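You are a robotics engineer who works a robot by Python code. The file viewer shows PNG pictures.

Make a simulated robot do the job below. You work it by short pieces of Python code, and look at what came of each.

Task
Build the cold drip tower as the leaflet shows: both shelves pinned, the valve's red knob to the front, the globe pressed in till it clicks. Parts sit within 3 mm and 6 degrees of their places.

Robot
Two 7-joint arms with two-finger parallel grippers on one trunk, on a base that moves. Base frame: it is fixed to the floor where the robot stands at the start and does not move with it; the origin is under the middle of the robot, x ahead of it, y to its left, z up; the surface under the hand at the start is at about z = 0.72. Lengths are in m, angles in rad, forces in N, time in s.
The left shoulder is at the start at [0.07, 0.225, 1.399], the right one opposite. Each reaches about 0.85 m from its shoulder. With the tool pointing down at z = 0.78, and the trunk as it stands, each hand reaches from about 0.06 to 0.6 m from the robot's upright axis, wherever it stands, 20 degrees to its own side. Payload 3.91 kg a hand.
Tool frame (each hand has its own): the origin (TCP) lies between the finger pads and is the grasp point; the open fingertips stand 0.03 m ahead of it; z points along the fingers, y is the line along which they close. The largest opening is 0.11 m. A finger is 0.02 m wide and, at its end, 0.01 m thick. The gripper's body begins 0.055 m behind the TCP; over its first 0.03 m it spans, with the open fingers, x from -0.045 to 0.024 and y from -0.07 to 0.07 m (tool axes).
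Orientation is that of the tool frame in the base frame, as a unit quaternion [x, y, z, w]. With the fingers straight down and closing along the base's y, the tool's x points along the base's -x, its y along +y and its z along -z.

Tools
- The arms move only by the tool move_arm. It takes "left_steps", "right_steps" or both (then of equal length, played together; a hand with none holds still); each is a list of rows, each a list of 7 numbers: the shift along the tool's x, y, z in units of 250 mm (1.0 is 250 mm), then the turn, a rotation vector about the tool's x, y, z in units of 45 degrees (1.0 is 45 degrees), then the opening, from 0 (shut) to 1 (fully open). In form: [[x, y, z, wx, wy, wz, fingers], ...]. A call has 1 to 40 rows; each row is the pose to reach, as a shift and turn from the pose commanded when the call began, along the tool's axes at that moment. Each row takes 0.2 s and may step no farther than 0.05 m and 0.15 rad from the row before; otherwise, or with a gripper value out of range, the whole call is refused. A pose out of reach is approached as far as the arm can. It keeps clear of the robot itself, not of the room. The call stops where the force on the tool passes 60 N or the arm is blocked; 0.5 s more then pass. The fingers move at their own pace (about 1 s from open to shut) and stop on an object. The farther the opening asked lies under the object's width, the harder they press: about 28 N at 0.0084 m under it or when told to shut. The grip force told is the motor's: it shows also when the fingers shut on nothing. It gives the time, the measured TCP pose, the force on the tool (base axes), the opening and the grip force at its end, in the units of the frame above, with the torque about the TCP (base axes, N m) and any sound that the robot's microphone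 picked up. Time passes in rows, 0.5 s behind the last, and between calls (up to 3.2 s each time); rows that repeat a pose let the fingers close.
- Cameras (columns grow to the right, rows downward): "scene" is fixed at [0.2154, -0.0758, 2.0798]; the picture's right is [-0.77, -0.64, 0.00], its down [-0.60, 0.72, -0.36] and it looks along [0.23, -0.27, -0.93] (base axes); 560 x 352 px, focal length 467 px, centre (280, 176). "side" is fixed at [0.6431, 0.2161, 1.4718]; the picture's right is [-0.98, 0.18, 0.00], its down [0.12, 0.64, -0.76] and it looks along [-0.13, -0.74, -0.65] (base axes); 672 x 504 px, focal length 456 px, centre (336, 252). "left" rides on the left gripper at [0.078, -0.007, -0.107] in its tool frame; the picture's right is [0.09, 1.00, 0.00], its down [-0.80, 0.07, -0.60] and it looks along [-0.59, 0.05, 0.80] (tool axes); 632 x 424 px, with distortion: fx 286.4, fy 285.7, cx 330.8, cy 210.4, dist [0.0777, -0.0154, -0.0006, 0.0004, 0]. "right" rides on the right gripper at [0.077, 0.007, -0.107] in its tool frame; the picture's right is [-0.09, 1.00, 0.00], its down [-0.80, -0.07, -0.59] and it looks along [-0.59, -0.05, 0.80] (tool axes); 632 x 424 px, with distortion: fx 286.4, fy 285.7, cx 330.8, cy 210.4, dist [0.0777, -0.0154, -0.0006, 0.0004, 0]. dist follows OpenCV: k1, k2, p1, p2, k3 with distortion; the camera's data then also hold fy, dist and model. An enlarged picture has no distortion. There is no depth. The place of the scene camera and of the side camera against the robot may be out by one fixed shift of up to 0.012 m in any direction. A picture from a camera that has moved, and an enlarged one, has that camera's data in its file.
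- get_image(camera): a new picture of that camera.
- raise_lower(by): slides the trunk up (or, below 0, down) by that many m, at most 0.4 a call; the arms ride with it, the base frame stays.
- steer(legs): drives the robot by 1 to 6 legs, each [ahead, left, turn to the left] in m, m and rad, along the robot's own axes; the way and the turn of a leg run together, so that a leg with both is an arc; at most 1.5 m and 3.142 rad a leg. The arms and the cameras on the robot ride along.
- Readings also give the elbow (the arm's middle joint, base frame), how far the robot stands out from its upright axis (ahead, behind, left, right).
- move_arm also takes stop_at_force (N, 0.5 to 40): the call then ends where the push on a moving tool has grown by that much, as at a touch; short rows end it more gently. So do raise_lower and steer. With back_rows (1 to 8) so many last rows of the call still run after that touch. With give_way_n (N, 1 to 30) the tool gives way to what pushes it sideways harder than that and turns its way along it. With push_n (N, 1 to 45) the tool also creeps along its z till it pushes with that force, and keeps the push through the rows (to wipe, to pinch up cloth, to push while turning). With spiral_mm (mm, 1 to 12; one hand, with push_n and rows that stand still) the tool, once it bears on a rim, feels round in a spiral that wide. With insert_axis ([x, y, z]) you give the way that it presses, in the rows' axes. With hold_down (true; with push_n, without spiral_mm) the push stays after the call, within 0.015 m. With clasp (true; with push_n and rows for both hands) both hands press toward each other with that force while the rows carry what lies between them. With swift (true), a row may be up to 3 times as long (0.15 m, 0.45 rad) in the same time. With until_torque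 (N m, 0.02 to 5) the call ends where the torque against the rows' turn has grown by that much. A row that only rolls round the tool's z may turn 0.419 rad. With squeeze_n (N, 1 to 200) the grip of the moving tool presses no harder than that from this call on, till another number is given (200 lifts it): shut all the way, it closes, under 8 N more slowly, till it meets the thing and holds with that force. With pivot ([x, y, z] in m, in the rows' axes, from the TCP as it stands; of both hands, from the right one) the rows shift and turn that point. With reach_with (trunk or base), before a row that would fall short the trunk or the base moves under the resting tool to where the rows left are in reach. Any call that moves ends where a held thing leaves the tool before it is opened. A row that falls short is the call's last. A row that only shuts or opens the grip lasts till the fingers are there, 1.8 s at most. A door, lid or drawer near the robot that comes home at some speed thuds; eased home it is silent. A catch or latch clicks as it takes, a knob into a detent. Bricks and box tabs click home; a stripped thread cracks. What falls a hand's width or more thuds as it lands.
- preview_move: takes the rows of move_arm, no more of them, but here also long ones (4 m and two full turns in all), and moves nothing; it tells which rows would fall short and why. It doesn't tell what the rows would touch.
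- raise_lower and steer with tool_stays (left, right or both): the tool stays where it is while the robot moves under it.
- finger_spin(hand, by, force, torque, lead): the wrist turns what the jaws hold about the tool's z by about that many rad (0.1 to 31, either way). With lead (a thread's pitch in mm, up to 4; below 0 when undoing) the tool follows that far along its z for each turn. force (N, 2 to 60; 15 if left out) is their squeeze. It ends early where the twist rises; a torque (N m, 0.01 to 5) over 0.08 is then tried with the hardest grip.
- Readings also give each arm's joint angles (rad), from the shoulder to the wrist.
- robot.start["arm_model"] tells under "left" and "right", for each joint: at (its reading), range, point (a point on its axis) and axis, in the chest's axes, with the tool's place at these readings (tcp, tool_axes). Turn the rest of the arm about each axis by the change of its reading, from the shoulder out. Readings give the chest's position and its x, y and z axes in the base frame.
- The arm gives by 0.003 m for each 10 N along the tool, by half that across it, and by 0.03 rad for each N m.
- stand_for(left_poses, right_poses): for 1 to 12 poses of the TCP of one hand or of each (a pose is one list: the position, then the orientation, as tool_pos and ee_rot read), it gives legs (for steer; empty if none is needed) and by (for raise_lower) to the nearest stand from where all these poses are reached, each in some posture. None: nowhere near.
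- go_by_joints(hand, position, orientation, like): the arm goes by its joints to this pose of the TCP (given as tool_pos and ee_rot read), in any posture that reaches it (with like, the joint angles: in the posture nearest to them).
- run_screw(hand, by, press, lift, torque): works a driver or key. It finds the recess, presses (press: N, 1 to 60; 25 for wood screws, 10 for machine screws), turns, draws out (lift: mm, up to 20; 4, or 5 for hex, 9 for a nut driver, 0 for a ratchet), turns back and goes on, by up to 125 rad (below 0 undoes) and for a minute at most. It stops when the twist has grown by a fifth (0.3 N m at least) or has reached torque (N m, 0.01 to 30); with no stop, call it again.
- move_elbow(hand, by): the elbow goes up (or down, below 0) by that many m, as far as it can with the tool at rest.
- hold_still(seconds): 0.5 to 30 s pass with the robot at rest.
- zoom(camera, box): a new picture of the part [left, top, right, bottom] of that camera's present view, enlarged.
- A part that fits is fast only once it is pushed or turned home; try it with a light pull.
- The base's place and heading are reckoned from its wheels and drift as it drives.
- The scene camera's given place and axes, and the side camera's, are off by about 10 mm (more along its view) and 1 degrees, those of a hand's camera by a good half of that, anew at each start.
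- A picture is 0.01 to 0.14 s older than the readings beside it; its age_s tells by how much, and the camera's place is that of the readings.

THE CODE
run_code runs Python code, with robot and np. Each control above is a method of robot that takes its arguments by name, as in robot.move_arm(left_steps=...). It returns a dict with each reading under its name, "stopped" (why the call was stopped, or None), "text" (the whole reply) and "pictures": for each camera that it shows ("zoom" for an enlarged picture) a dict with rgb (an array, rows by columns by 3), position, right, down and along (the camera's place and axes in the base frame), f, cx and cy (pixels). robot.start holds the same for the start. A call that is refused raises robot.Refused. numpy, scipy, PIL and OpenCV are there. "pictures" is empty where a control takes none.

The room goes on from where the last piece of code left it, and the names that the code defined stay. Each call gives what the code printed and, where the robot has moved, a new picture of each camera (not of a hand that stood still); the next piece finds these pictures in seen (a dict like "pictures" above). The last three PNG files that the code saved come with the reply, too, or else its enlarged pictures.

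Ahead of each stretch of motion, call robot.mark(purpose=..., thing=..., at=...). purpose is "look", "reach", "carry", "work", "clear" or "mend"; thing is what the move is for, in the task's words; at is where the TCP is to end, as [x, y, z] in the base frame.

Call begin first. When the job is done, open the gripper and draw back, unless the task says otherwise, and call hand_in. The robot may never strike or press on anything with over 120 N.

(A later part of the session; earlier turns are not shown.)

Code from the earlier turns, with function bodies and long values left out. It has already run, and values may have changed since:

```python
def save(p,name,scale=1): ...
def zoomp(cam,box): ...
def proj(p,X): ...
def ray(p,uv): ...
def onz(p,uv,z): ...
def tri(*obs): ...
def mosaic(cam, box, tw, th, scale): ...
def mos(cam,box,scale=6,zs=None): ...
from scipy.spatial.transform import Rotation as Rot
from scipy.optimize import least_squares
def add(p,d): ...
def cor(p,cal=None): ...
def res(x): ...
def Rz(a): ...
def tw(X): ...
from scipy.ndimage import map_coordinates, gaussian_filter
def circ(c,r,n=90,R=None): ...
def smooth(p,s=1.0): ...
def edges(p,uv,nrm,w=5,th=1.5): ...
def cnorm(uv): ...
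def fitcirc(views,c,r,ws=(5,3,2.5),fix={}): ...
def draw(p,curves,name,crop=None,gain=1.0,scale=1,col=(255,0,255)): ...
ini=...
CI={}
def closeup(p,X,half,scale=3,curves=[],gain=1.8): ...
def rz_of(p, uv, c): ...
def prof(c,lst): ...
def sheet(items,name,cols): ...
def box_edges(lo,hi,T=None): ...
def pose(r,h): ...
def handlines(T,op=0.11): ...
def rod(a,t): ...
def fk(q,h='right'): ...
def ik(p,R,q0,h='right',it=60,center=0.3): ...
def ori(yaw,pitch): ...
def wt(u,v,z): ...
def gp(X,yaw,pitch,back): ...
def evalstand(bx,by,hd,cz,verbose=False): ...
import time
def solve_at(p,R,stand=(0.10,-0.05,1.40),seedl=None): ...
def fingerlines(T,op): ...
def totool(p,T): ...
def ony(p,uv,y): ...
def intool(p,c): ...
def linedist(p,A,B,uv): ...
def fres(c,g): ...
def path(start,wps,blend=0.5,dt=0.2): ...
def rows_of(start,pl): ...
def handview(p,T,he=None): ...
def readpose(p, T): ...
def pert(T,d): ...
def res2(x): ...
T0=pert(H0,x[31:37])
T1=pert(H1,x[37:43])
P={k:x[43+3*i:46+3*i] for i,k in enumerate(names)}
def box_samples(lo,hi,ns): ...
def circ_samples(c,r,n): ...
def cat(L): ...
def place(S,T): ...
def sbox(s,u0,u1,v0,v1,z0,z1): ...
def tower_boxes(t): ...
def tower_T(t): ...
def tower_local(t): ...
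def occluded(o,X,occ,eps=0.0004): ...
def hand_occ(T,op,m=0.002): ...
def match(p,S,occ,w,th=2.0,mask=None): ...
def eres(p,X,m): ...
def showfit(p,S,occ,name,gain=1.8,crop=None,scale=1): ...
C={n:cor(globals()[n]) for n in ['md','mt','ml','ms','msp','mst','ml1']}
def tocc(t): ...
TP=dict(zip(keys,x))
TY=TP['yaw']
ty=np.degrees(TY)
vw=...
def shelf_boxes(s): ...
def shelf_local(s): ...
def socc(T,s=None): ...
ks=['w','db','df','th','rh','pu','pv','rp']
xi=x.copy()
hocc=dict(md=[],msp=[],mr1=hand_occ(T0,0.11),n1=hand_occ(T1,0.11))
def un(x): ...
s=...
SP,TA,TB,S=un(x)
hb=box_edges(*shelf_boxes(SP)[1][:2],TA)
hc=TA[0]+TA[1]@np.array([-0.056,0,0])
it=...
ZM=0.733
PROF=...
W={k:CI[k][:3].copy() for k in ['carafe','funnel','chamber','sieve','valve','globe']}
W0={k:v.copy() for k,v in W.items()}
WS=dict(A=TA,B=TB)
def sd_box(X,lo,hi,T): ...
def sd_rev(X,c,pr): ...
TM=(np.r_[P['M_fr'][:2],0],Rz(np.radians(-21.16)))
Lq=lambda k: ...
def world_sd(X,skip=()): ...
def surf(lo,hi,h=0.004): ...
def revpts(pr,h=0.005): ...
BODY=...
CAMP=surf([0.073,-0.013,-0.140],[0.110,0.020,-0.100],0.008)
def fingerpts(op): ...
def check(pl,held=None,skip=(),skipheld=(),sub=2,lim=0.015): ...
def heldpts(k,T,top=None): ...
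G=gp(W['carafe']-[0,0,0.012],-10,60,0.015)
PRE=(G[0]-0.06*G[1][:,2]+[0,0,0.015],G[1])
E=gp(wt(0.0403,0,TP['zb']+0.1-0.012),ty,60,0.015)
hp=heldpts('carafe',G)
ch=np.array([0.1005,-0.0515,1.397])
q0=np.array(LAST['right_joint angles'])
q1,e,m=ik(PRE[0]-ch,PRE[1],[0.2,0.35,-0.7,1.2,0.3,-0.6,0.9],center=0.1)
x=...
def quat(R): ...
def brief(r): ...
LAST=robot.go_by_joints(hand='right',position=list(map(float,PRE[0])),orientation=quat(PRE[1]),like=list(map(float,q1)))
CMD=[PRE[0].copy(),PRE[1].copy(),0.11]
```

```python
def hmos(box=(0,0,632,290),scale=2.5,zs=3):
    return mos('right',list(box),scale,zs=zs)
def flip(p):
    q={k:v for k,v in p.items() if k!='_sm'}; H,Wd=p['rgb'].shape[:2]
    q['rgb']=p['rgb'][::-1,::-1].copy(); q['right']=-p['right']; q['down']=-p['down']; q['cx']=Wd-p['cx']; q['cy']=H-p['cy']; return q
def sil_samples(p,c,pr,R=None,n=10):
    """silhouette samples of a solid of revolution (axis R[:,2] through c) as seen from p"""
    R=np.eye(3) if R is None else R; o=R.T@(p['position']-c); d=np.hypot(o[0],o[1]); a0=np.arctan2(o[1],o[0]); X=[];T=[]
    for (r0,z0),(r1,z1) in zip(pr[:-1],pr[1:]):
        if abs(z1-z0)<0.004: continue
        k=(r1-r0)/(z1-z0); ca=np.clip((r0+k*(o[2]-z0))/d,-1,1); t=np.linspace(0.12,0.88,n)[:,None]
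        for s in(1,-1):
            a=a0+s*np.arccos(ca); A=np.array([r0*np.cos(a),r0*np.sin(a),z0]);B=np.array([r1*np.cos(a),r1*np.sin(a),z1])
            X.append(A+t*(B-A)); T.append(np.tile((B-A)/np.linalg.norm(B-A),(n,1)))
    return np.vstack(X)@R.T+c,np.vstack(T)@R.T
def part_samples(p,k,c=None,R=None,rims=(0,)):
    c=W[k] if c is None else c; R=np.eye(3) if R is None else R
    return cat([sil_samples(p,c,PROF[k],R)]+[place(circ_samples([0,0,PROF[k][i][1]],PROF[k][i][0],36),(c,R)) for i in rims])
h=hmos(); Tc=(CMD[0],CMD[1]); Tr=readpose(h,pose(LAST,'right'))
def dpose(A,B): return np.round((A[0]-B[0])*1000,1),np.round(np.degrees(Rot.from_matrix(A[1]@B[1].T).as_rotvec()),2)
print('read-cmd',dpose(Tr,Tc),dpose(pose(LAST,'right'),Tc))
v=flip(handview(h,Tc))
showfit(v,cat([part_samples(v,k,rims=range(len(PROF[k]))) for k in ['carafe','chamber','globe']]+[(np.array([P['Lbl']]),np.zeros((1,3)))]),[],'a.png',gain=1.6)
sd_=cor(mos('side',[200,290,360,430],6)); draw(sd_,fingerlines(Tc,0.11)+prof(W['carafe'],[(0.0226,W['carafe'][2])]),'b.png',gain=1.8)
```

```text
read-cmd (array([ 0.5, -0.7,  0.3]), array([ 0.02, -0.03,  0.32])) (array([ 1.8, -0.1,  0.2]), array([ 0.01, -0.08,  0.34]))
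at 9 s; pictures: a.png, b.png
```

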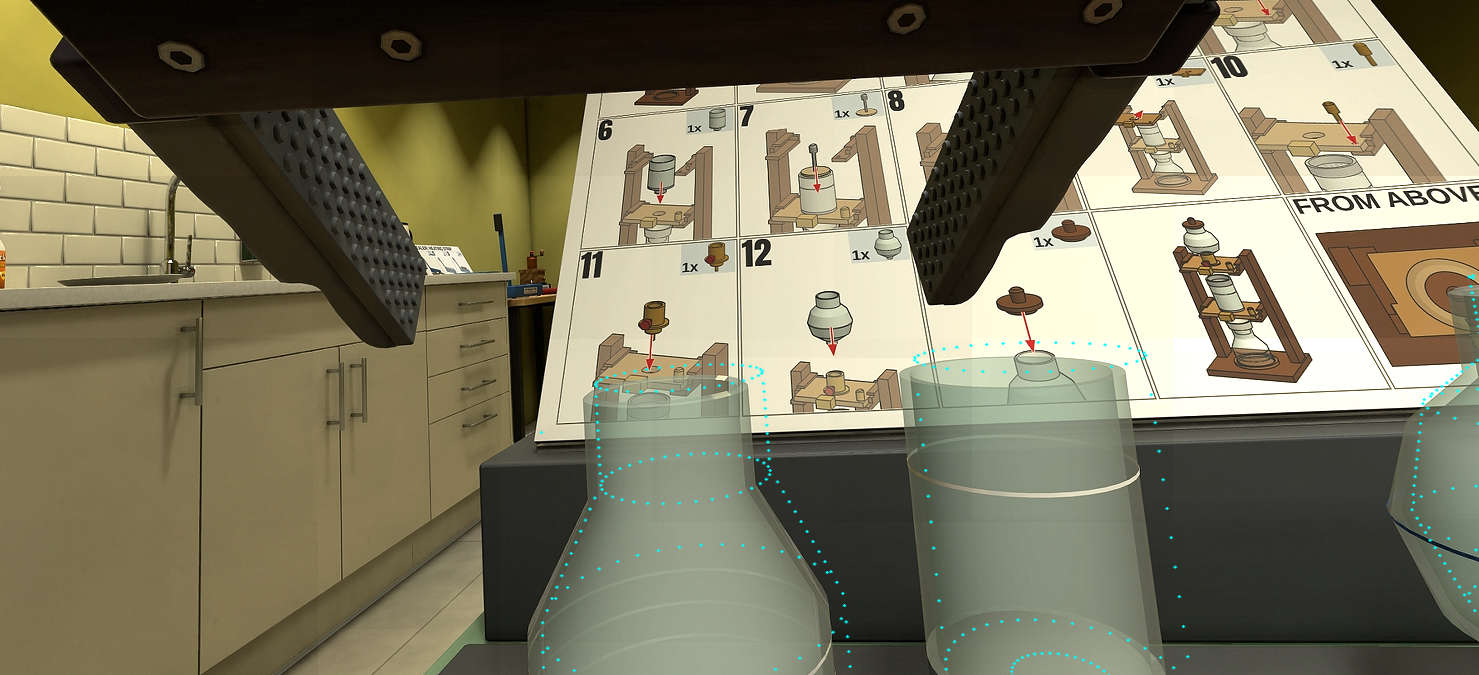

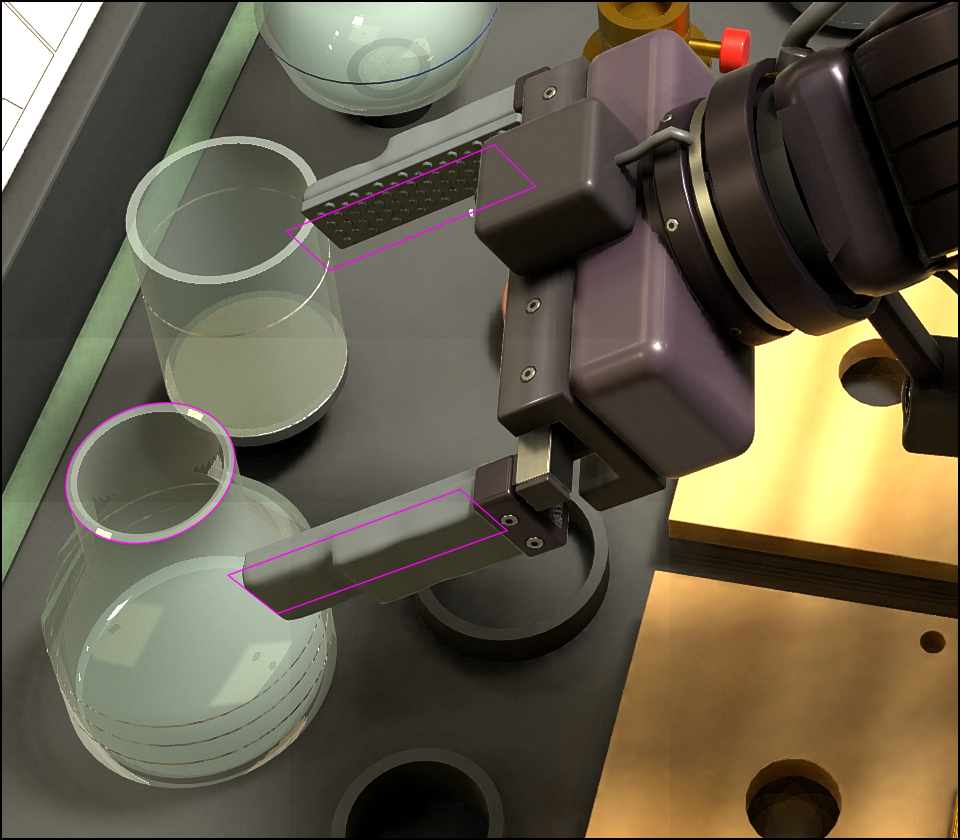

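```python
def fithand(h,T,sfun,op,occ=(),ws=(14,8,5,3,2.5),sr=0.006,T_prior=None,show=None,gain=1.6,th=2.0,extra=None,fl=True):
    """fit the TCP pose so that the model edges sfun(view) fall on the edges of hand picture h"""
    d=np.zeros(6); Tp=T_prior or T; hv={k:v for k,v in h.items()}; smooth(hv)
    for w in ws:
        Tn=pert(T,d); v=handview(hv,Tn); S=sfun(v); m=match(v,S,list(occ)+hand_occ(Tn,op)+(extra(Tn) if extra else []),w,th)
        def f(d):
            Tn=pert(T,d); return np.r_[eres(handview(hv,Tn),S[0],m),(Tn[0]-Tp[0])/0.005,Rot.from_matrix(Tn[1]@Tp[1].T).as_rotvec()/sr*3]
        def loss(z):
            c=max(0.7,w/4)**2; rho=np.stack([c*np.log1p(z/c),1/(1+z/c),-1/c/(1+z/c)**2]); rho[0,-6:]=z[-6:];rho[1,-6:]=1;rho[2,-6:]=0; return rho
        s=least_squares(f,d,loss=loss,x_scale=0.001); d=s.x
    Tn=pert(T,d); r=np.abs(eres(handview(hv,Tn),S[0],m))
    print('fit: n',len(r),'inl',int((r<1).sum()),'med %.2f'%np.median(r),'| true-cmd',*dpose(Tn,(CMD[0],CMD[1])))
    if show:
        v=handview(h,Tn); v=flip(v) if fl else v; showfit(v,sfun(v),list(occ)+hand_occ(Tn,op,0),show,gain=gain)
    return Tn
PROF['carafe']=[(0.0226,0),(0.0226,-0.029),(0.039,-0.064),(0.039,-0.100)]
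def neck(v,k,n=2): return cat([sil_samples(v,W[k],PROF[k][:n],n=16),circ_samples(W[k],PROF[k][0][0],48)])
Ti=(Tr[0]+[-0.004,-0.003,0.002],Tr[1])
Tt=fithand(h,Ti,lambda v:cat([neck(v,'carafe'),neck(v,'chamber'),neck(v,'globe')]),0.11,show='a.png')
v=flip(handview(h,Tt))
showfit(v,cat([part_samples(v,k,rims=range(len(PROF[k]))) for k in ['carafe','chamber','globe']]+[(np.array([P['Lbl']]),np.zeros((1,3)))]),[],'a.png',gain=1.6)
draw(sd_,fingerlines(Tt,0.11),'b.png',gain=1.8)
```

```text
fit: n 172 inl 150 med 0.27 | true-cmd [-4.2 -3.5  4. ] [-0.01 -0.09  0.21]
at 9 s; pictures: a.png, b.png
```

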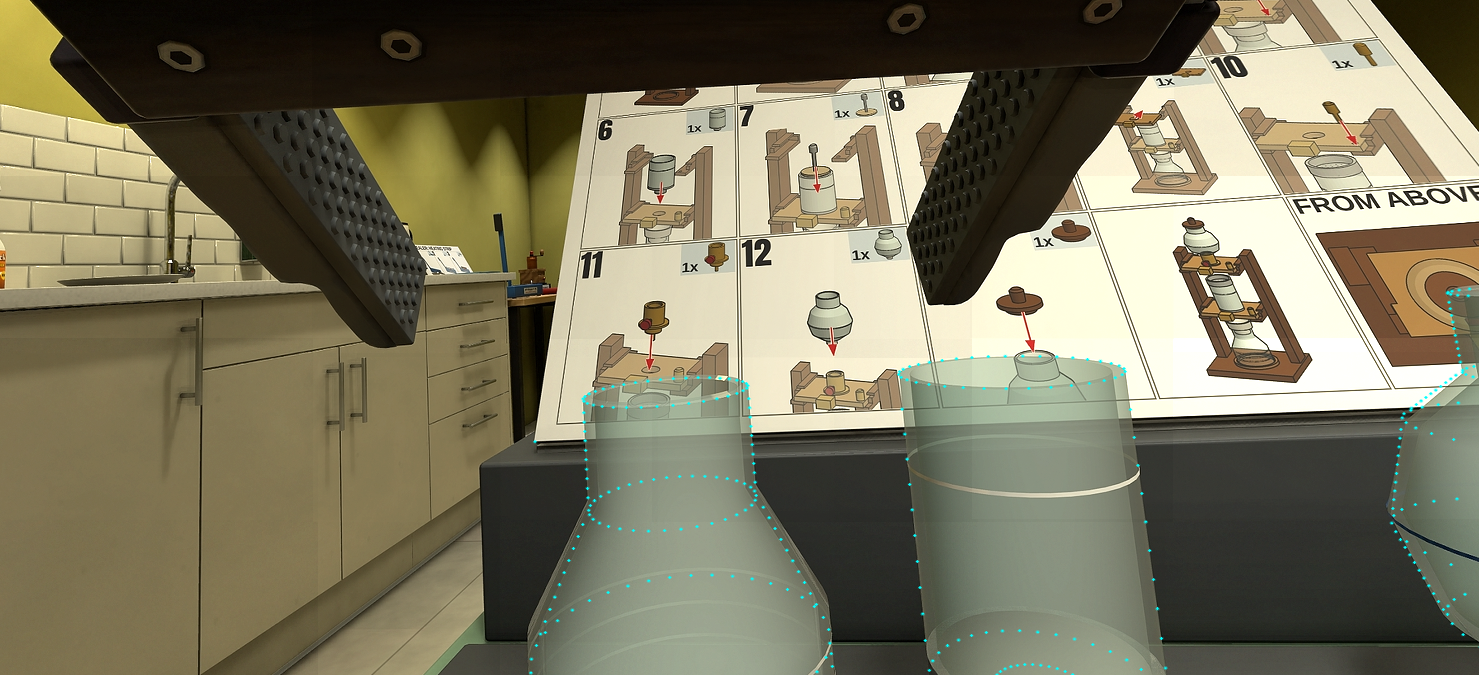

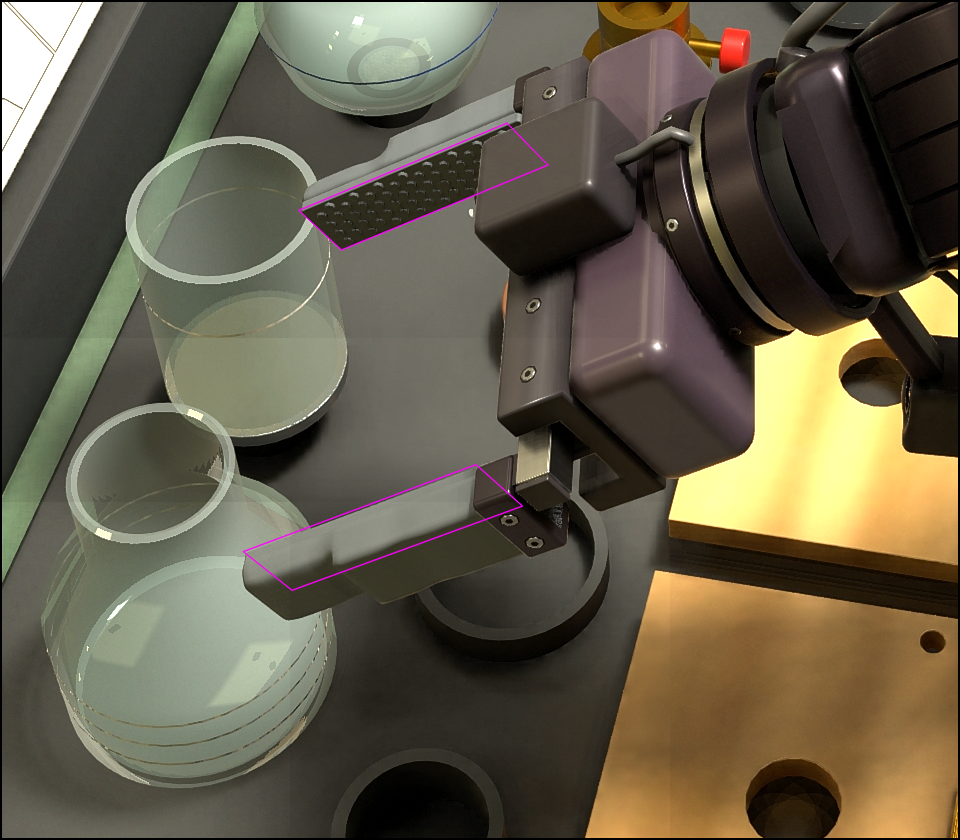

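```python
def fingerpts(op): return np.vstack([surf(*sbox(s,-0.01,0.01,op/2,op/2+t,a,b)) for s in(1,-1) for t,a,b in [(0.010,0.010,0.03),(0.015,-0.055,0.010)]])
OFFLOG=[]
OFF=[np.zeros(3),np.eye(3)]
def setoff(Tt,log=True):
    OFF[0]=Tt[0]-CMD[0]; OFF[1]=Tt[1]@CMD[1].T
    if log: OFFLOG.append(dict(p=Tt[0].copy(),R=Tt[1].copy(),off=OFF[0].copy(),offR=OFF[1].copy(),q=np.array(LAST['right_joint angles']),ch=np.array(LAST['chest position'])))
def now(): return CMD[0]+OFF[0],OFF[1]@CMD[1],CMD[2]
def plan(wps,blend=0.5): return path(now(),wps,blend)
def tocmd(pl,off_end=None):
    out=[]; n=len(pl)
    d=np.cumsum([np.linalg.norm(a[0]-b[0]) for a,b in zip(pl,[now()]+pl[:-1])]); d=d/max(d[-1],1e-9)
    for (p,R,o),s in zip(pl,d):
        op,oR=OFF
        if off_end is not None:
            op=OFF[0]+s*(off_end[0]-OFF[0]); oR=Rot.from_rotvec(s*Rot.from_matrix(off_end[1]@OFF[1].T).as_rotvec()).as_matrix()@OFF[1]
        out.append((p-op,oR.T@R,o))
    return out
def prev(pl,off_end=None):
    print(robot.preview_move(right_steps=rows_of(CMD,tocmd(pl,off_end)))['text'])
def run(pl,off_end=None,**kw):
    global LAST
    cl=tocmd(pl,off_end); assert len(cl)<=40,len(cl)
    LAST=robot.move_arm(right_steps=rows_of(CMD,cl),**kw); brief(LAST)
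    if off_end is not None: OFF[0],OFF[1]=off_end[0].copy(),off_end[1].copy()
    if LAST['stopped']:
        p,R=pose(LAST,'right'); CMD[0]=p; CMD[1]=cl[-1][1]; CMD[2]=cl[-1][2]
    else: CMD[0],CMD[1],CMD[2]=cl[-1]
    print('   read-cmd',*dpose(pose(LAST,'right'),(cl[-1][0],cl[-1][1])))
    return LAST
def mark(purpose,thing,at): robot.mark(purpose=purpose,thing=thing,at=[round(float(a),4) for a in at])
setoff(Tt)
G=gp(W['carafe']-[0,0,0.013],-10,60,0.015)
pl=plan([(G[0]-0.03*G[1][:,2],G[1],0.066,0.08),(G[0],G[1],0.064,0.06)])
check(pl)
pl+=[(G[0],G[1],0.0)]
mark('reach','carafe',G[0])
run(pl,squeeze_n=20)
```

```text
8 rows; finger-carafe 9.3@7
t 12.6 stopped: None | pos [0.7226, -0.2385, 0.8244] F [0.5, -0.1, 2.6] Tq [-0.11, 0.0, 0.01] open 0.0449 grip 16.3 q [0.372, 0.194, -0.899, 0.784, 0.531, -0.291, 0.826] chest z 1.3961
   >> right joints allow a turn about the tool's z of: [2.094, -5.585]
   read-cmd [0.8 2.2 0. ] [-0.14 -0.21  0.07]
at 13 s; pictures: scene, right, side
```

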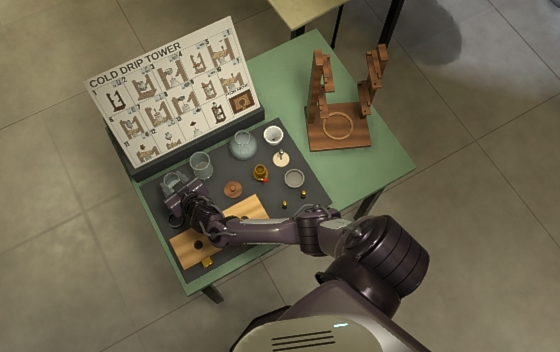

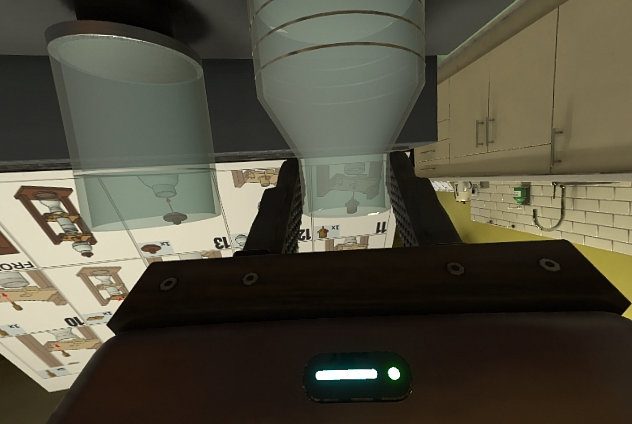

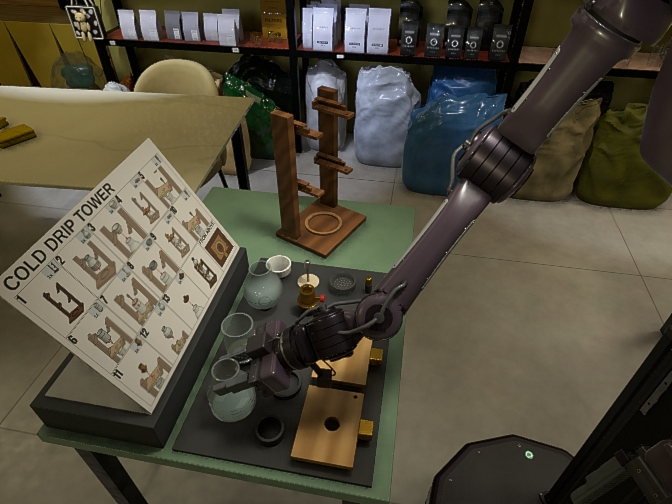

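```python
def fitpart(views,k,c,R=None,ws=(8,5,3,2.5),sfun=None,stilt=0.02,th=2.0):
    """views: [(view,occluders)], fit the top centre and tilt of part k"""
    R=np.eye(3) if R is None else R; d=np.zeros(5); sfun=sfun or (lambda v,c,R:part_samples(v,k,c,R))
    un=lambda d:(c+d[:3],Rot.from_rotvec([d[3],d[4],0]).as_matrix()@R)
    for w in ws:
        M=[match(v,sfun(v,*un(d)),o,w,th) for v,o in views]
        def f(d): return np.concatenate([eres(v,sfun(v,*un(d))[0],m) for (v,o),m in zip(views,M)]+[d[:3]/0.005,d[3:]/stilt])
        s=least_squares(f,d,loss='cauchy',f_scale=max(0.7,w/4),x_scale=0.001); d=s.x
    r=np.abs(s.fun[:-5]); print('part',k,'n',len(r),'inl',int((r<1).sum()),'shift mm',np.round(d[:3]*1000,1),'tilt deg',np.round(np.degrees(d[3:]),2))
    return un(d)
h=hmos()
Tt=fithand(h,now()[:2],lambda v:cat([part_samples(v,'chamber'),part_samples(v,'carafe')]),0.045,ws=(8,5,3,2.5)); setoff(Tt)
v=flip(handview(h,Tt)); sd_=cor(mos('side',[200,330,300,430],6))
cc,Rc=fitpart([(v,hand_occ(Tt,0.045)),(sd_,hand_occ(Tt,0.045))],'carafe',W['carafe'])
showfit(v,cat([part_samples(v,'carafe',cc,Rc,rims=range(4)),part_samples(v,'chamber',rims=range(4))]),[],'a.png',gain=1.6)
HELD=(Tt[1].T@(cc-Tt[0]),Tt[1].T@Rc)   # part top and axes in the tool frame
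print(HELD[0])
def tcp_for(top,R): return np.array(top)-R@HELD[0]
def hpts(k): return revpts(PROF[k])@HELD[1].T+HELD[0]
RT=ori(ty,60); p0,R0,_=now()
top=lambda u,dz:wt(u,0,TP['zb']+0.1+dz)
wps=[(p0+[-0.004,0,0.03],R0,0,0.08),(tcp_for([0.60,-0.27,0.905],ori(-15,60)),ori(-15,60),0,0.2),(tcp_for([0.46,-0.46,0.905],ori(-33,60)),ori(-33,60),0,0.22),(tcp_for(top(-0.075,0.020),RT),RT,0,0.2),(tcp_for(top(0.018,0.016),RT),RT,0,0.09)]
pl=plan(wps,0.7); check(pl,held=(hpts('carafe'),0.045),skip=['carafe'],lim=0.025); prev(pl)
```

```text
fit: n 69 inl 45 med 0.60 | true-cmd [-3.5 -3.6  4.4] [-0.31 -0.13  0.13]
part carafe n 108 inl 84 shift mm [-0.4  1.7  0.3] tilt deg [-1.17 -0.79]
[-0.0105  0.0016  0.0074]
24 rows; held-table 2.7@0 | held-tower 10.2@23 | finger-tower 12.3@23 | held-ringA 16.5@2.5 | held-pin1 17.5@12.5 | held-chamber 17.9@3.5 | held-valve 20.1@9.5 | held-ringB 24.2@2.5 | finger-chamber 24.7@3
every row is in reach
at 13 s; pictures: scene, side, a.png
```

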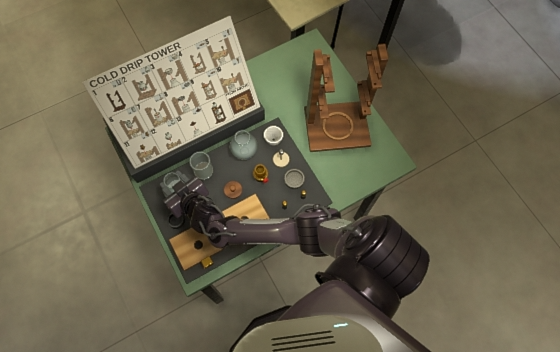

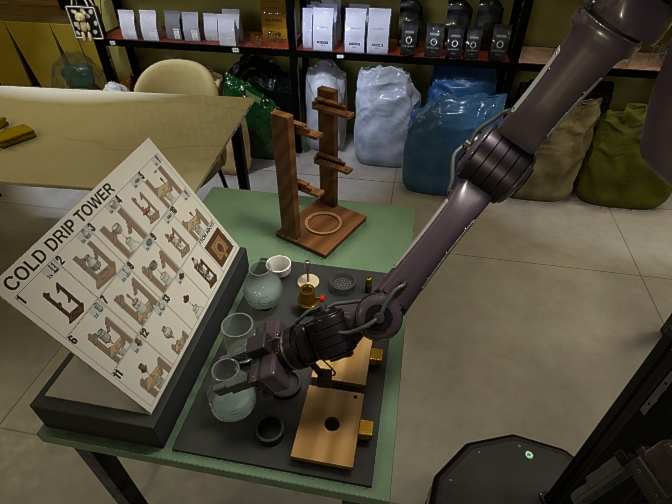

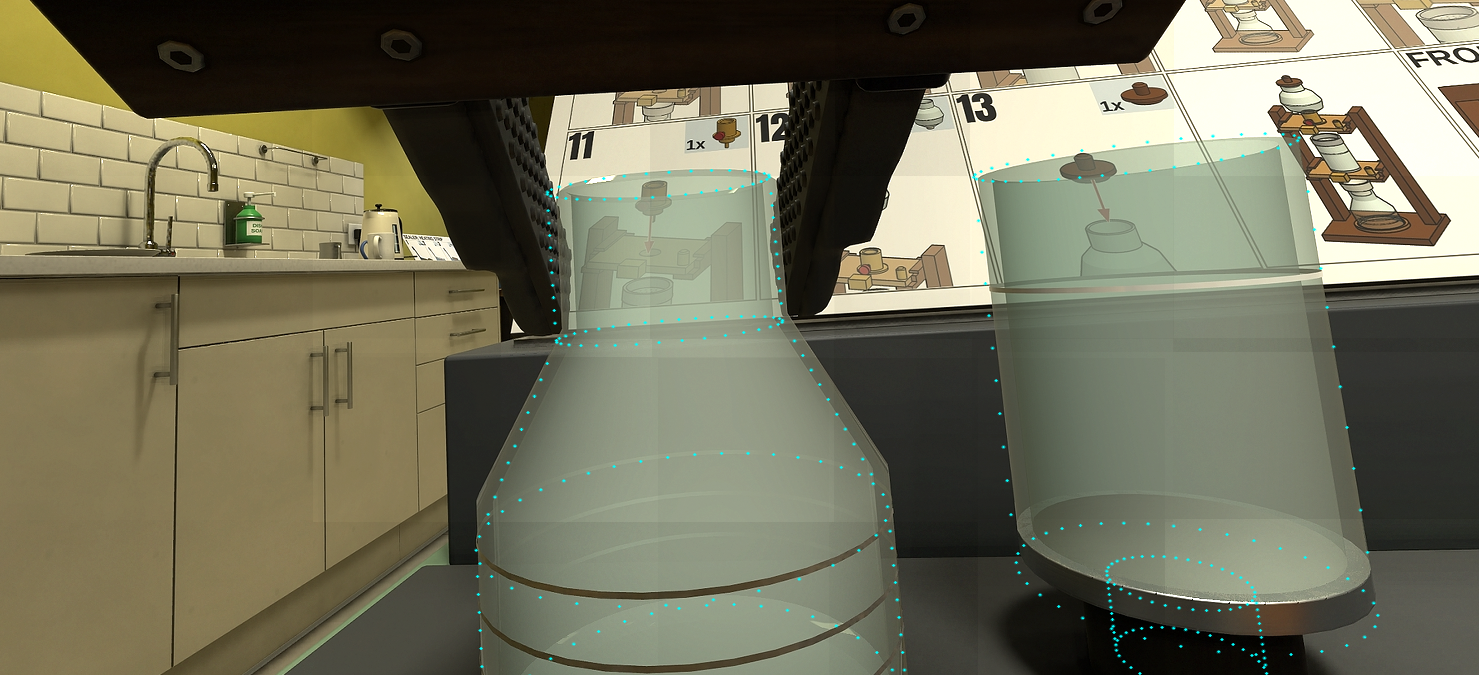

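```python
PROF['carafe']=[(0.0226,0),(0.0226,-0.028),(0.0392,-0.060),(0.0392,-0.100)]
PROF['chamber']=[(0.0286,0),(0.0286,-0.080),(0.012,-0.0805),(0.012,-0.096)]
HELD=(np.array([-0.0105,0,0.0074]),Tt[1].T)
wps=[(p0+[-0.004,0,0.03],R0,0,0.08),(tcp_for([0.60,-0.27,0.905],ori(-15,60)),ori(-15,60),0,0.2),(tcp_for([0.46,-0.46,0.905],ori(-33,60)),ori(-33,60),0,0.22),(tcp_for(top(-0.075,0.022),RT),RT,0,0.2),(tcp_for(top(0.015,0.018),RT),RT,0,0.09)]
pl=plan(wps,0.7)
mark('carry','carafe',tcp_for(top(0.0403,0),RT))
run(pl,off_end=(np.array([-0.003,-0.002,0.002]),np.eye(3)))
```

```text
t 18.5 stopped: None | pos [0.4675, -0.6892, 0.8562] F [0.4, 0.3, -1.0] Tq [-0.01, -0.03, 0.03] open 0.0449 grip 17.3 q [-0.326, 0.986, -0.534, 1.187, 0.534, -0.407, 1.532] chest z 1.397
   >> right joints allow a turn about the tool's z of: [4.712, -5.411]
   read-cmd [1.3 0.2 0.1] [0.3  0.03 0.14]
at 19 s; pictures: scene, right, side
```

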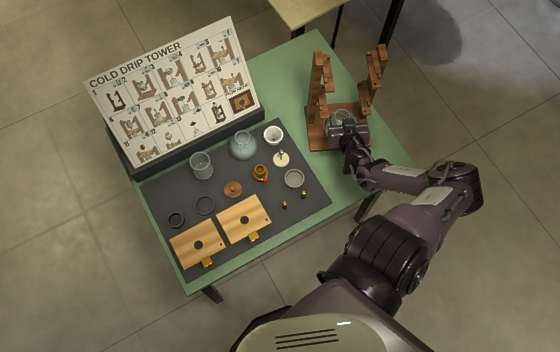

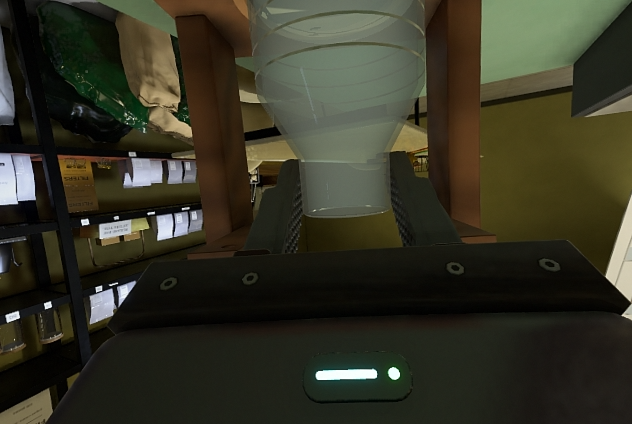

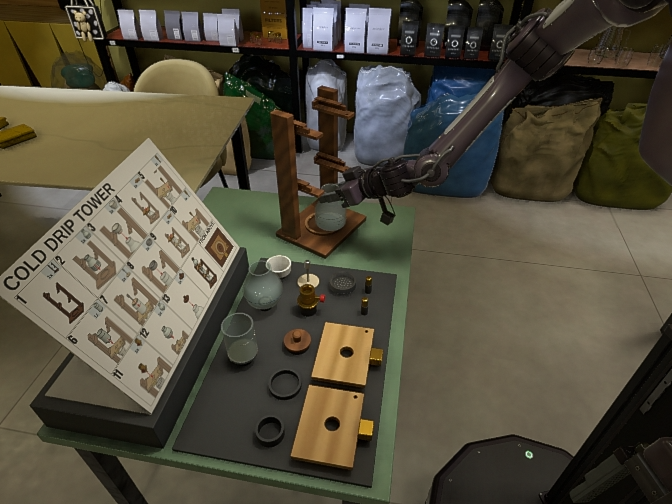

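```python
def post_samples(v,pp,zr=None):
    # silhouette edges of the rounded posts and base plate edges
    u0,u1,v0,v1,rr=pp; o=tw(v['position']); X=[]
    zs=np.linspace(TP['zb']+0.01,TP['zu']+0.03,70)
    for s in(1,-1):
        cs=np.array([[u,s*w] for u in(u0+rr,u1-rr) for w in(v0+rr,v1-rr)]); d=cs-o[:2]; c0=d.mean(0); ang=np.arctan2(c0[0]*d[:,1]-c0[1]*d[:,0],d@c0)
        for i,sg in((ang.argmax(),1),(ang.argmin(),-1)):
            n=np.array([-d[i,1],d[i,0]])/np.linalg.norm(d[i])*sg; q=cs[i]+rr*n; X.append(np.c_[np.tile(q,(len(zs),1)),zs])
    X=np.vstack(X); return place((X,np.tile([0,0,1.],(len(X),1))),tower_T(TP))
def tocc2(): 
    B=tocc(TP); out=[]
    for lo,hi,T in B:
        if hi[2]-lo[2]>0.2: out.append((np.array(lo)+[.002,.002,0],np.array(hi)-[.002,.002,0],T))
        else: out.append((lo,hi,T))
    return out
pp=np.array([0.056,0.104,0.0725,0.0925,0.002]); hocc=dict(mt=[],mst=hand_occ(T0,0.11,0.02),mr2=hand_occ(T0,0.11),n2=hand_occ(T1,0.11)); pi=pp.copy()
for w in (6,4,2.5):
    M={n:match(C[n],post_samples(C[n],pp),tocc2()+hocc[n],w) for n in hocc}
    s=least_squares(lambda x:np.concatenate([eres(C[n],post_samples(C[n],x)[0],M[n]) for n in M]+[(x-pi)/np.array([.003,.003,.001,.003,.0003])]),pp,loss='cauchy',f_scale=0.7,x_scale=0.001); pp=s.x
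print(pp,np.median(np.abs(s.fun)))
def tower_S(v): return cat([place(tower_local(TP),tower_T(TP)),post_samples(v,pp)])
def held_occ(T,k):
    pr=np.array(PROF[k]); Tp=(T[0]+T[1]@HELD[0],T[1]@HELD[1]); return [([-max(a[0],b[0])]*2+[b[1]],[max(a[0],b[0])]*2+[a[1]],Tp) for a,b in zip(pr[:-1],pr[1:]) if a[1]-b[1]>0.002]
h=hmos()
Tt=fithand(h,now()[:2],tower_S,0.045,occ=tocc2(),extra=lambda T:held_occ(T,'carafe'),show='a.png',gain=2.2)
sd_=cor(mos('side',[270,150,400,262],6))
cc=Tt[0]+Tt[1]@HELD[0]; print('carafe top in tower axes',tw(cc))
showfit(sd_,part_samples(sd_,'carafe',cc,Tt[1]@HELD[1],rims=(0,3)),[],'b.png',gain=2.2,scale=1.6)
draw(sd_,fingerlines(Tt,0.045),'c.png',gain=2.5,scale=1.6);
```

```text
[0.0571 0.1044 0.0729 0.0923 0.002 ] 0.4582069066813916
fit: n 34 inl 30 med 0.26 | true-cmd [-6.5 -0.7  2. ] [ 0.02 -0.01  0.03]
carafe top in tower axes [ 0.0116 -0.0015  0.8635]
at 19 s; pictures: a.png, b.png, c.png
```

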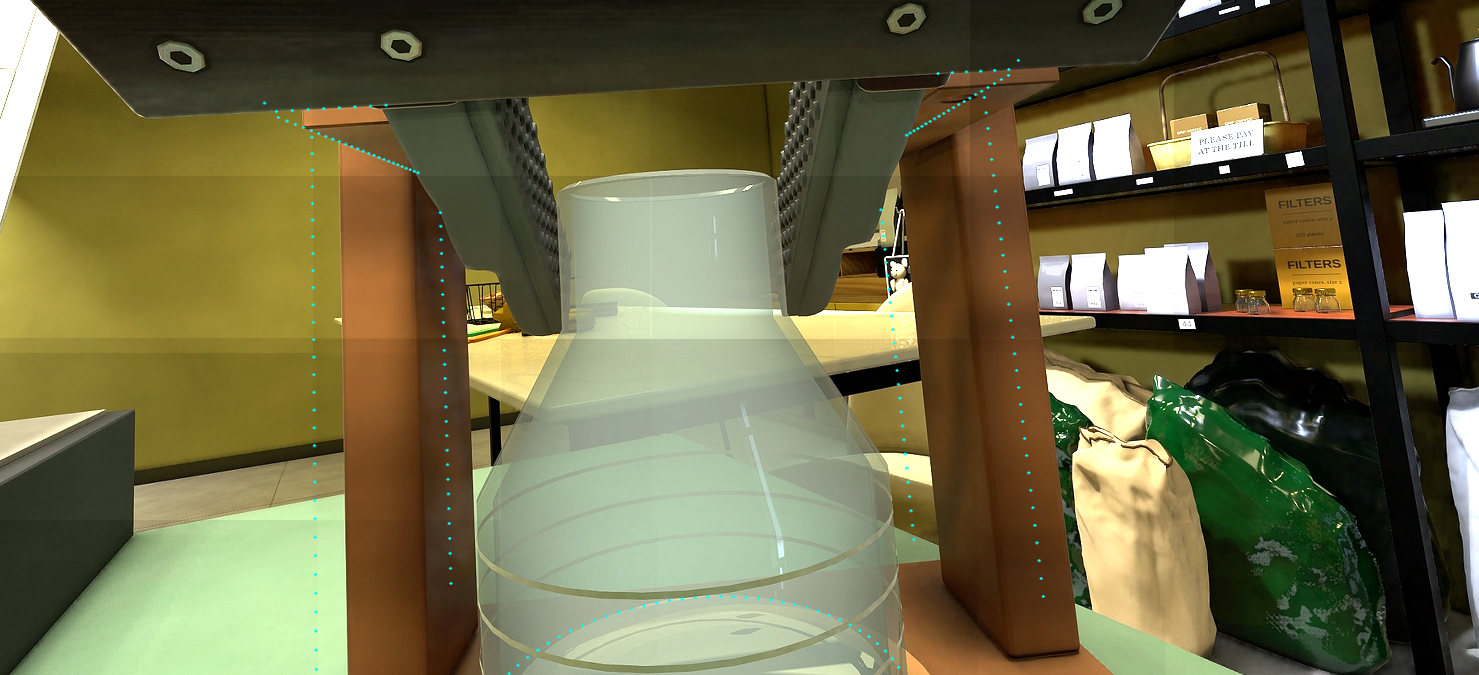

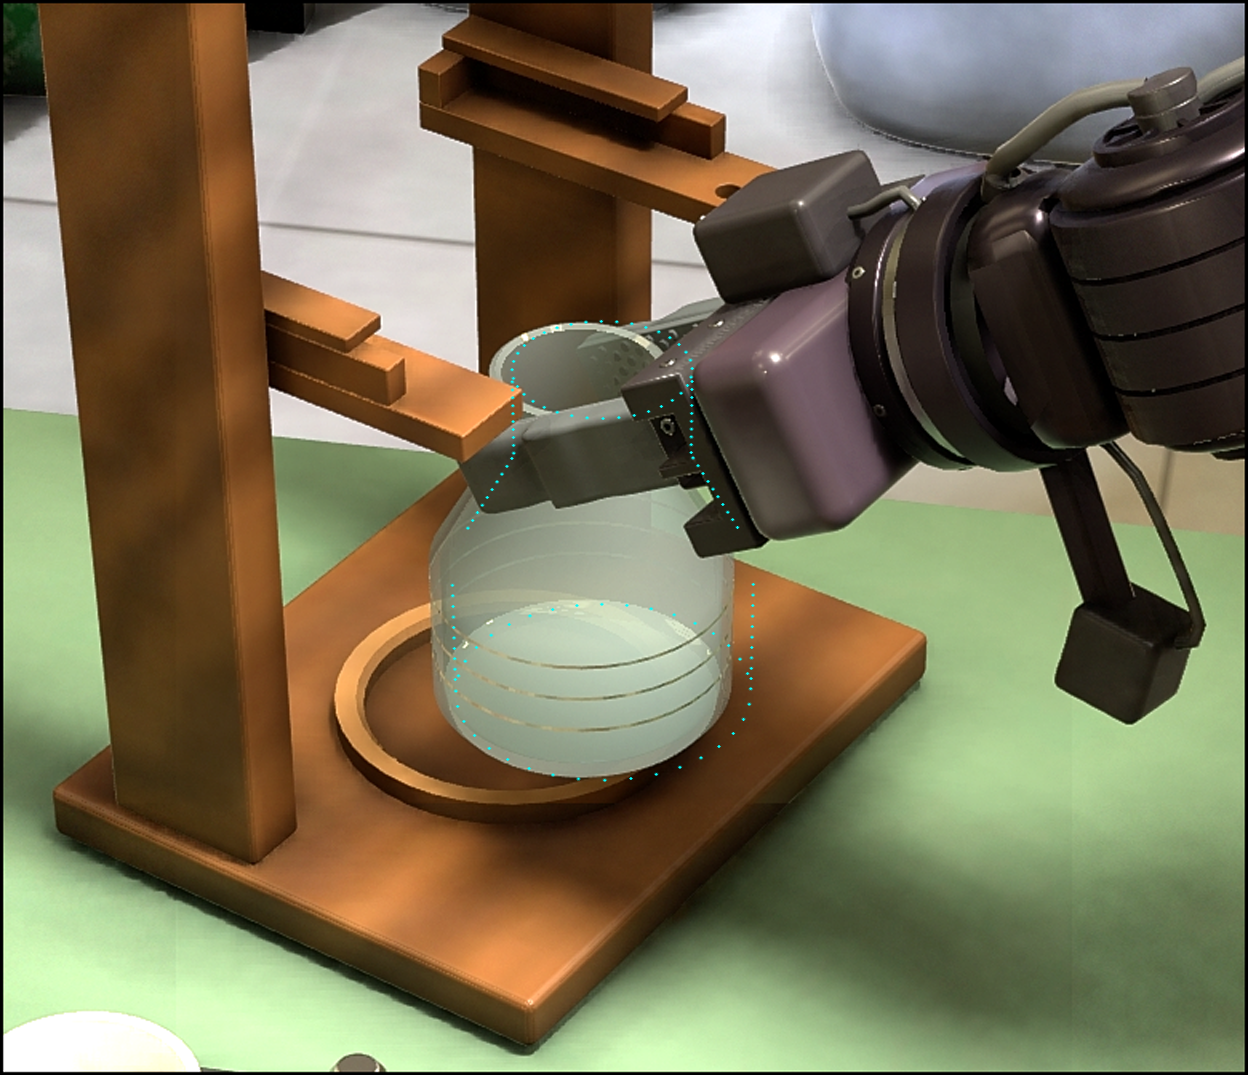

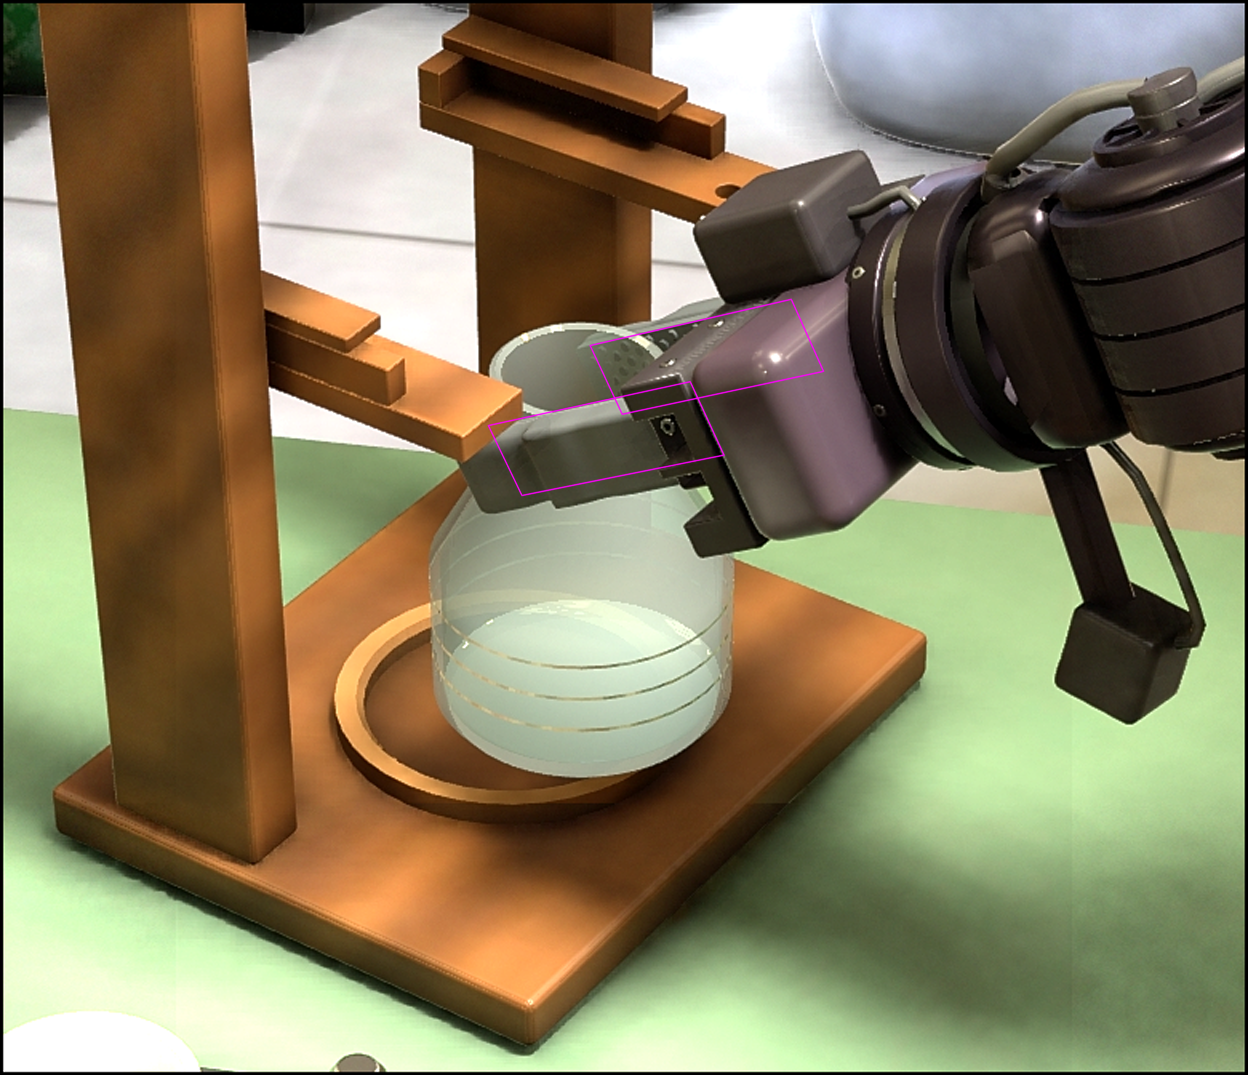

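```python
def gradim(p,s=2.0):
    im=np.sqrt(p['rgb'].astype(np.float32)+4)*12
    g=[np.stack([gaussian_filter(im[...,i],s,order=o) for i in range(3)],-1) for o in((0,1),(1,0))]; return g
def search(items,rng=0.012,step=0.001,sg=0.012):
    """items: (view,samples,occ,sign); returns the shift (of the samples when sign=+1) with the best edge score"""
    prep=[]
    for v,S,occ,sign in items:
        X,Tn=S; ok=((X-v['position'])@v['along']>0.04)&~occluded(v['position'],X,occ); X=X[ok];Tn=Tn[ok]
        uv=proj(v,X); H,Wd=v['rgb'].shape[:2]; ok=(uv[:,0]>5)&(uv[:,0]<Wd-5)&(uv[:,1]>5)&(uv[:,1]<H-5); X=X[ok];Tn=Tn[ok];uv=uv[ok]
        if len(X)>500: i=np.linspace(0,len(X)-1,500).astype(int); X=X[i];Tn=Tn[i];uv=uv[i]
        d=proj(v,X+1e-4*Tn)-uv; n=np.stack([d[:,1],-d[:,0]],1); n/=np.linalg.norm(n,axis=1,keepdims=True)+1e-12
        prep.append((v,X,n,gradim(v),sign))
    g=np.arange(-rng,rng+1e-9,step); D=np.stack(np.meshgrid(g,g,g,indexing='ij'),-1).reshape(-1,3); sc=np.zeros(len(D))
    for v,X,n,(gx,gy),sign in prep:
        H,Wd=gx.shape[:2]
        for a in range(0,len(D),2000):
            uv=proj(v,X[None]+sign*D[a:a+2000,None]); iu=np.clip(uv[...,0].astype(int),0,Wd-1); iv=np.clip(uv[...,1].astype(int),0,H-1)
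            GX,GY=gx[iv,iu],gy[iv,iu]; gn=np.linalg.norm(GX*n[None,:,0,None]+GY*n[None,:,1,None],axis=-1); gt=np.linalg.norm(GX*n[None,:,1,None]-GY*n[None,:,0,None],axis=-1)
            sc[a:a+2000]+=np.clip(np.minimum(gn,4)-2*gt,0,None).sum(1)
    sc*=np.exp(-0.5*0.15*(np.linalg.norm(D,axis=1)/sg)**2)
    return D[sc.argmax()]
def locate(h,sfun,op,occ=(),extra=None,T=None,rng=0.012,**kw):
    T=T or (now()[0],Rot.from_matrix(np.array([now()[1],readpose(h,pose(LAST,'right'))[1]])).mean().as_matrix())
    v=handview(h,T); d=search([(v,sfun(v),list(occ)+hand_occ(T,op)+(extra(T) if extra else []),-1)],rng)
    return fithand(h,(T[0]+d,T[1]),sfun,op,occ=occ,extra=extra,ws=(6,4,3,2.5),**kw)
t0=time.time()
Tt=locate(h,tower_S,0.045,occ=tocc2(),extra=lambda T:held_occ(T,'carafe'),show='a.png',gain=2.2); print(time.time()-t0)
cc=Tt[0]+Tt[1]@HELD[0]; print('carafe top in tower axes',tw(cc))
showfit(sd_,part_samples(sd_,'carafe',cc,Tt[1]@HELD[1],rims=(0,3)),[],'b.png',gain=2.2,scale=1.6,crop=(150,130,600,560));
```

```text
fit: n 120 inl 113 med 0.37 | true-cmd [-0.5  3.8  5.4] [ 0.22 -0.02  0.12]
2.3644449710845947
carafe top in tower axes [0.0127 0.0059 0.8668]
at 19 s; pictures: a.png, b.png
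```

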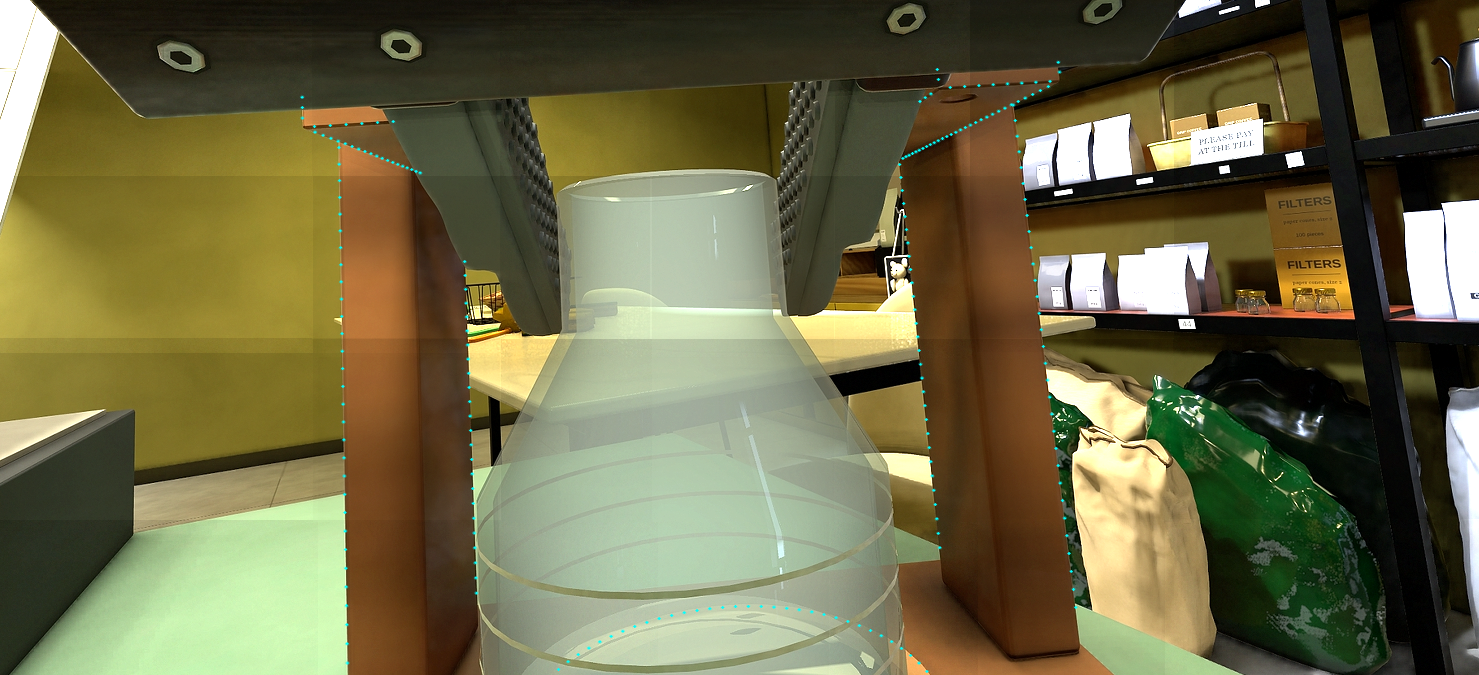

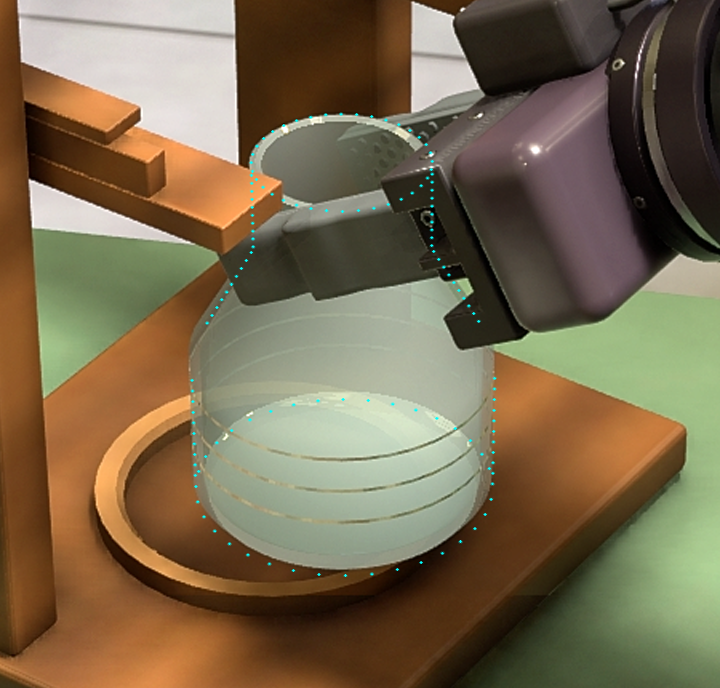

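```python
setoff(Tt)
RT=ori(ty,60)
top=lambda u,dz:wt(u,0,TP['zb']+0.1+dz)
pl=plan([(tcp_for(top(0.040,0.014),RT),RT,0,0.03),(tcp_for(top(0.040,-0.004),RT),RT,0,0.015)],0.4)
check(pl[:-4],held=(hpts('carafe'),0.045),skip=['carafe'],lim=0.012)
run(pl,stop_at_force=4)
```

```text
9 rows; held-tower -0.5@8 | finger-tower 7.7@1 | body-tower 8.9@8
t 21.8 stopped: stopped in row 13 (right hand): the force on the tool changed by as much as was asked; the commanded pose now lies on the row's line, as far along as the tool got | pos [0.4811, -0.7137, 0.8343] F [0.7, 0.3, 1.5] Tq [0.0, -0.05, 0.03] open 0.0449 grip 16.6 q [-0.178, 0.888, -0.555, 0.96, 0.478, -0.286, 1.506] chest z 1.397
   >> right joints allow a turn about the tool's z of: [4.712, -5.76]
   >> stopped in row 13 (right hand): the force on the tool changed by as much as was asked; the commanded pose now lies on the row's line, as far along as the tool got
   read-cmd [-0.2 -0.8  3.6] [0.14 0.   0.18]
at 22 s; pictures: scene, right, side
```

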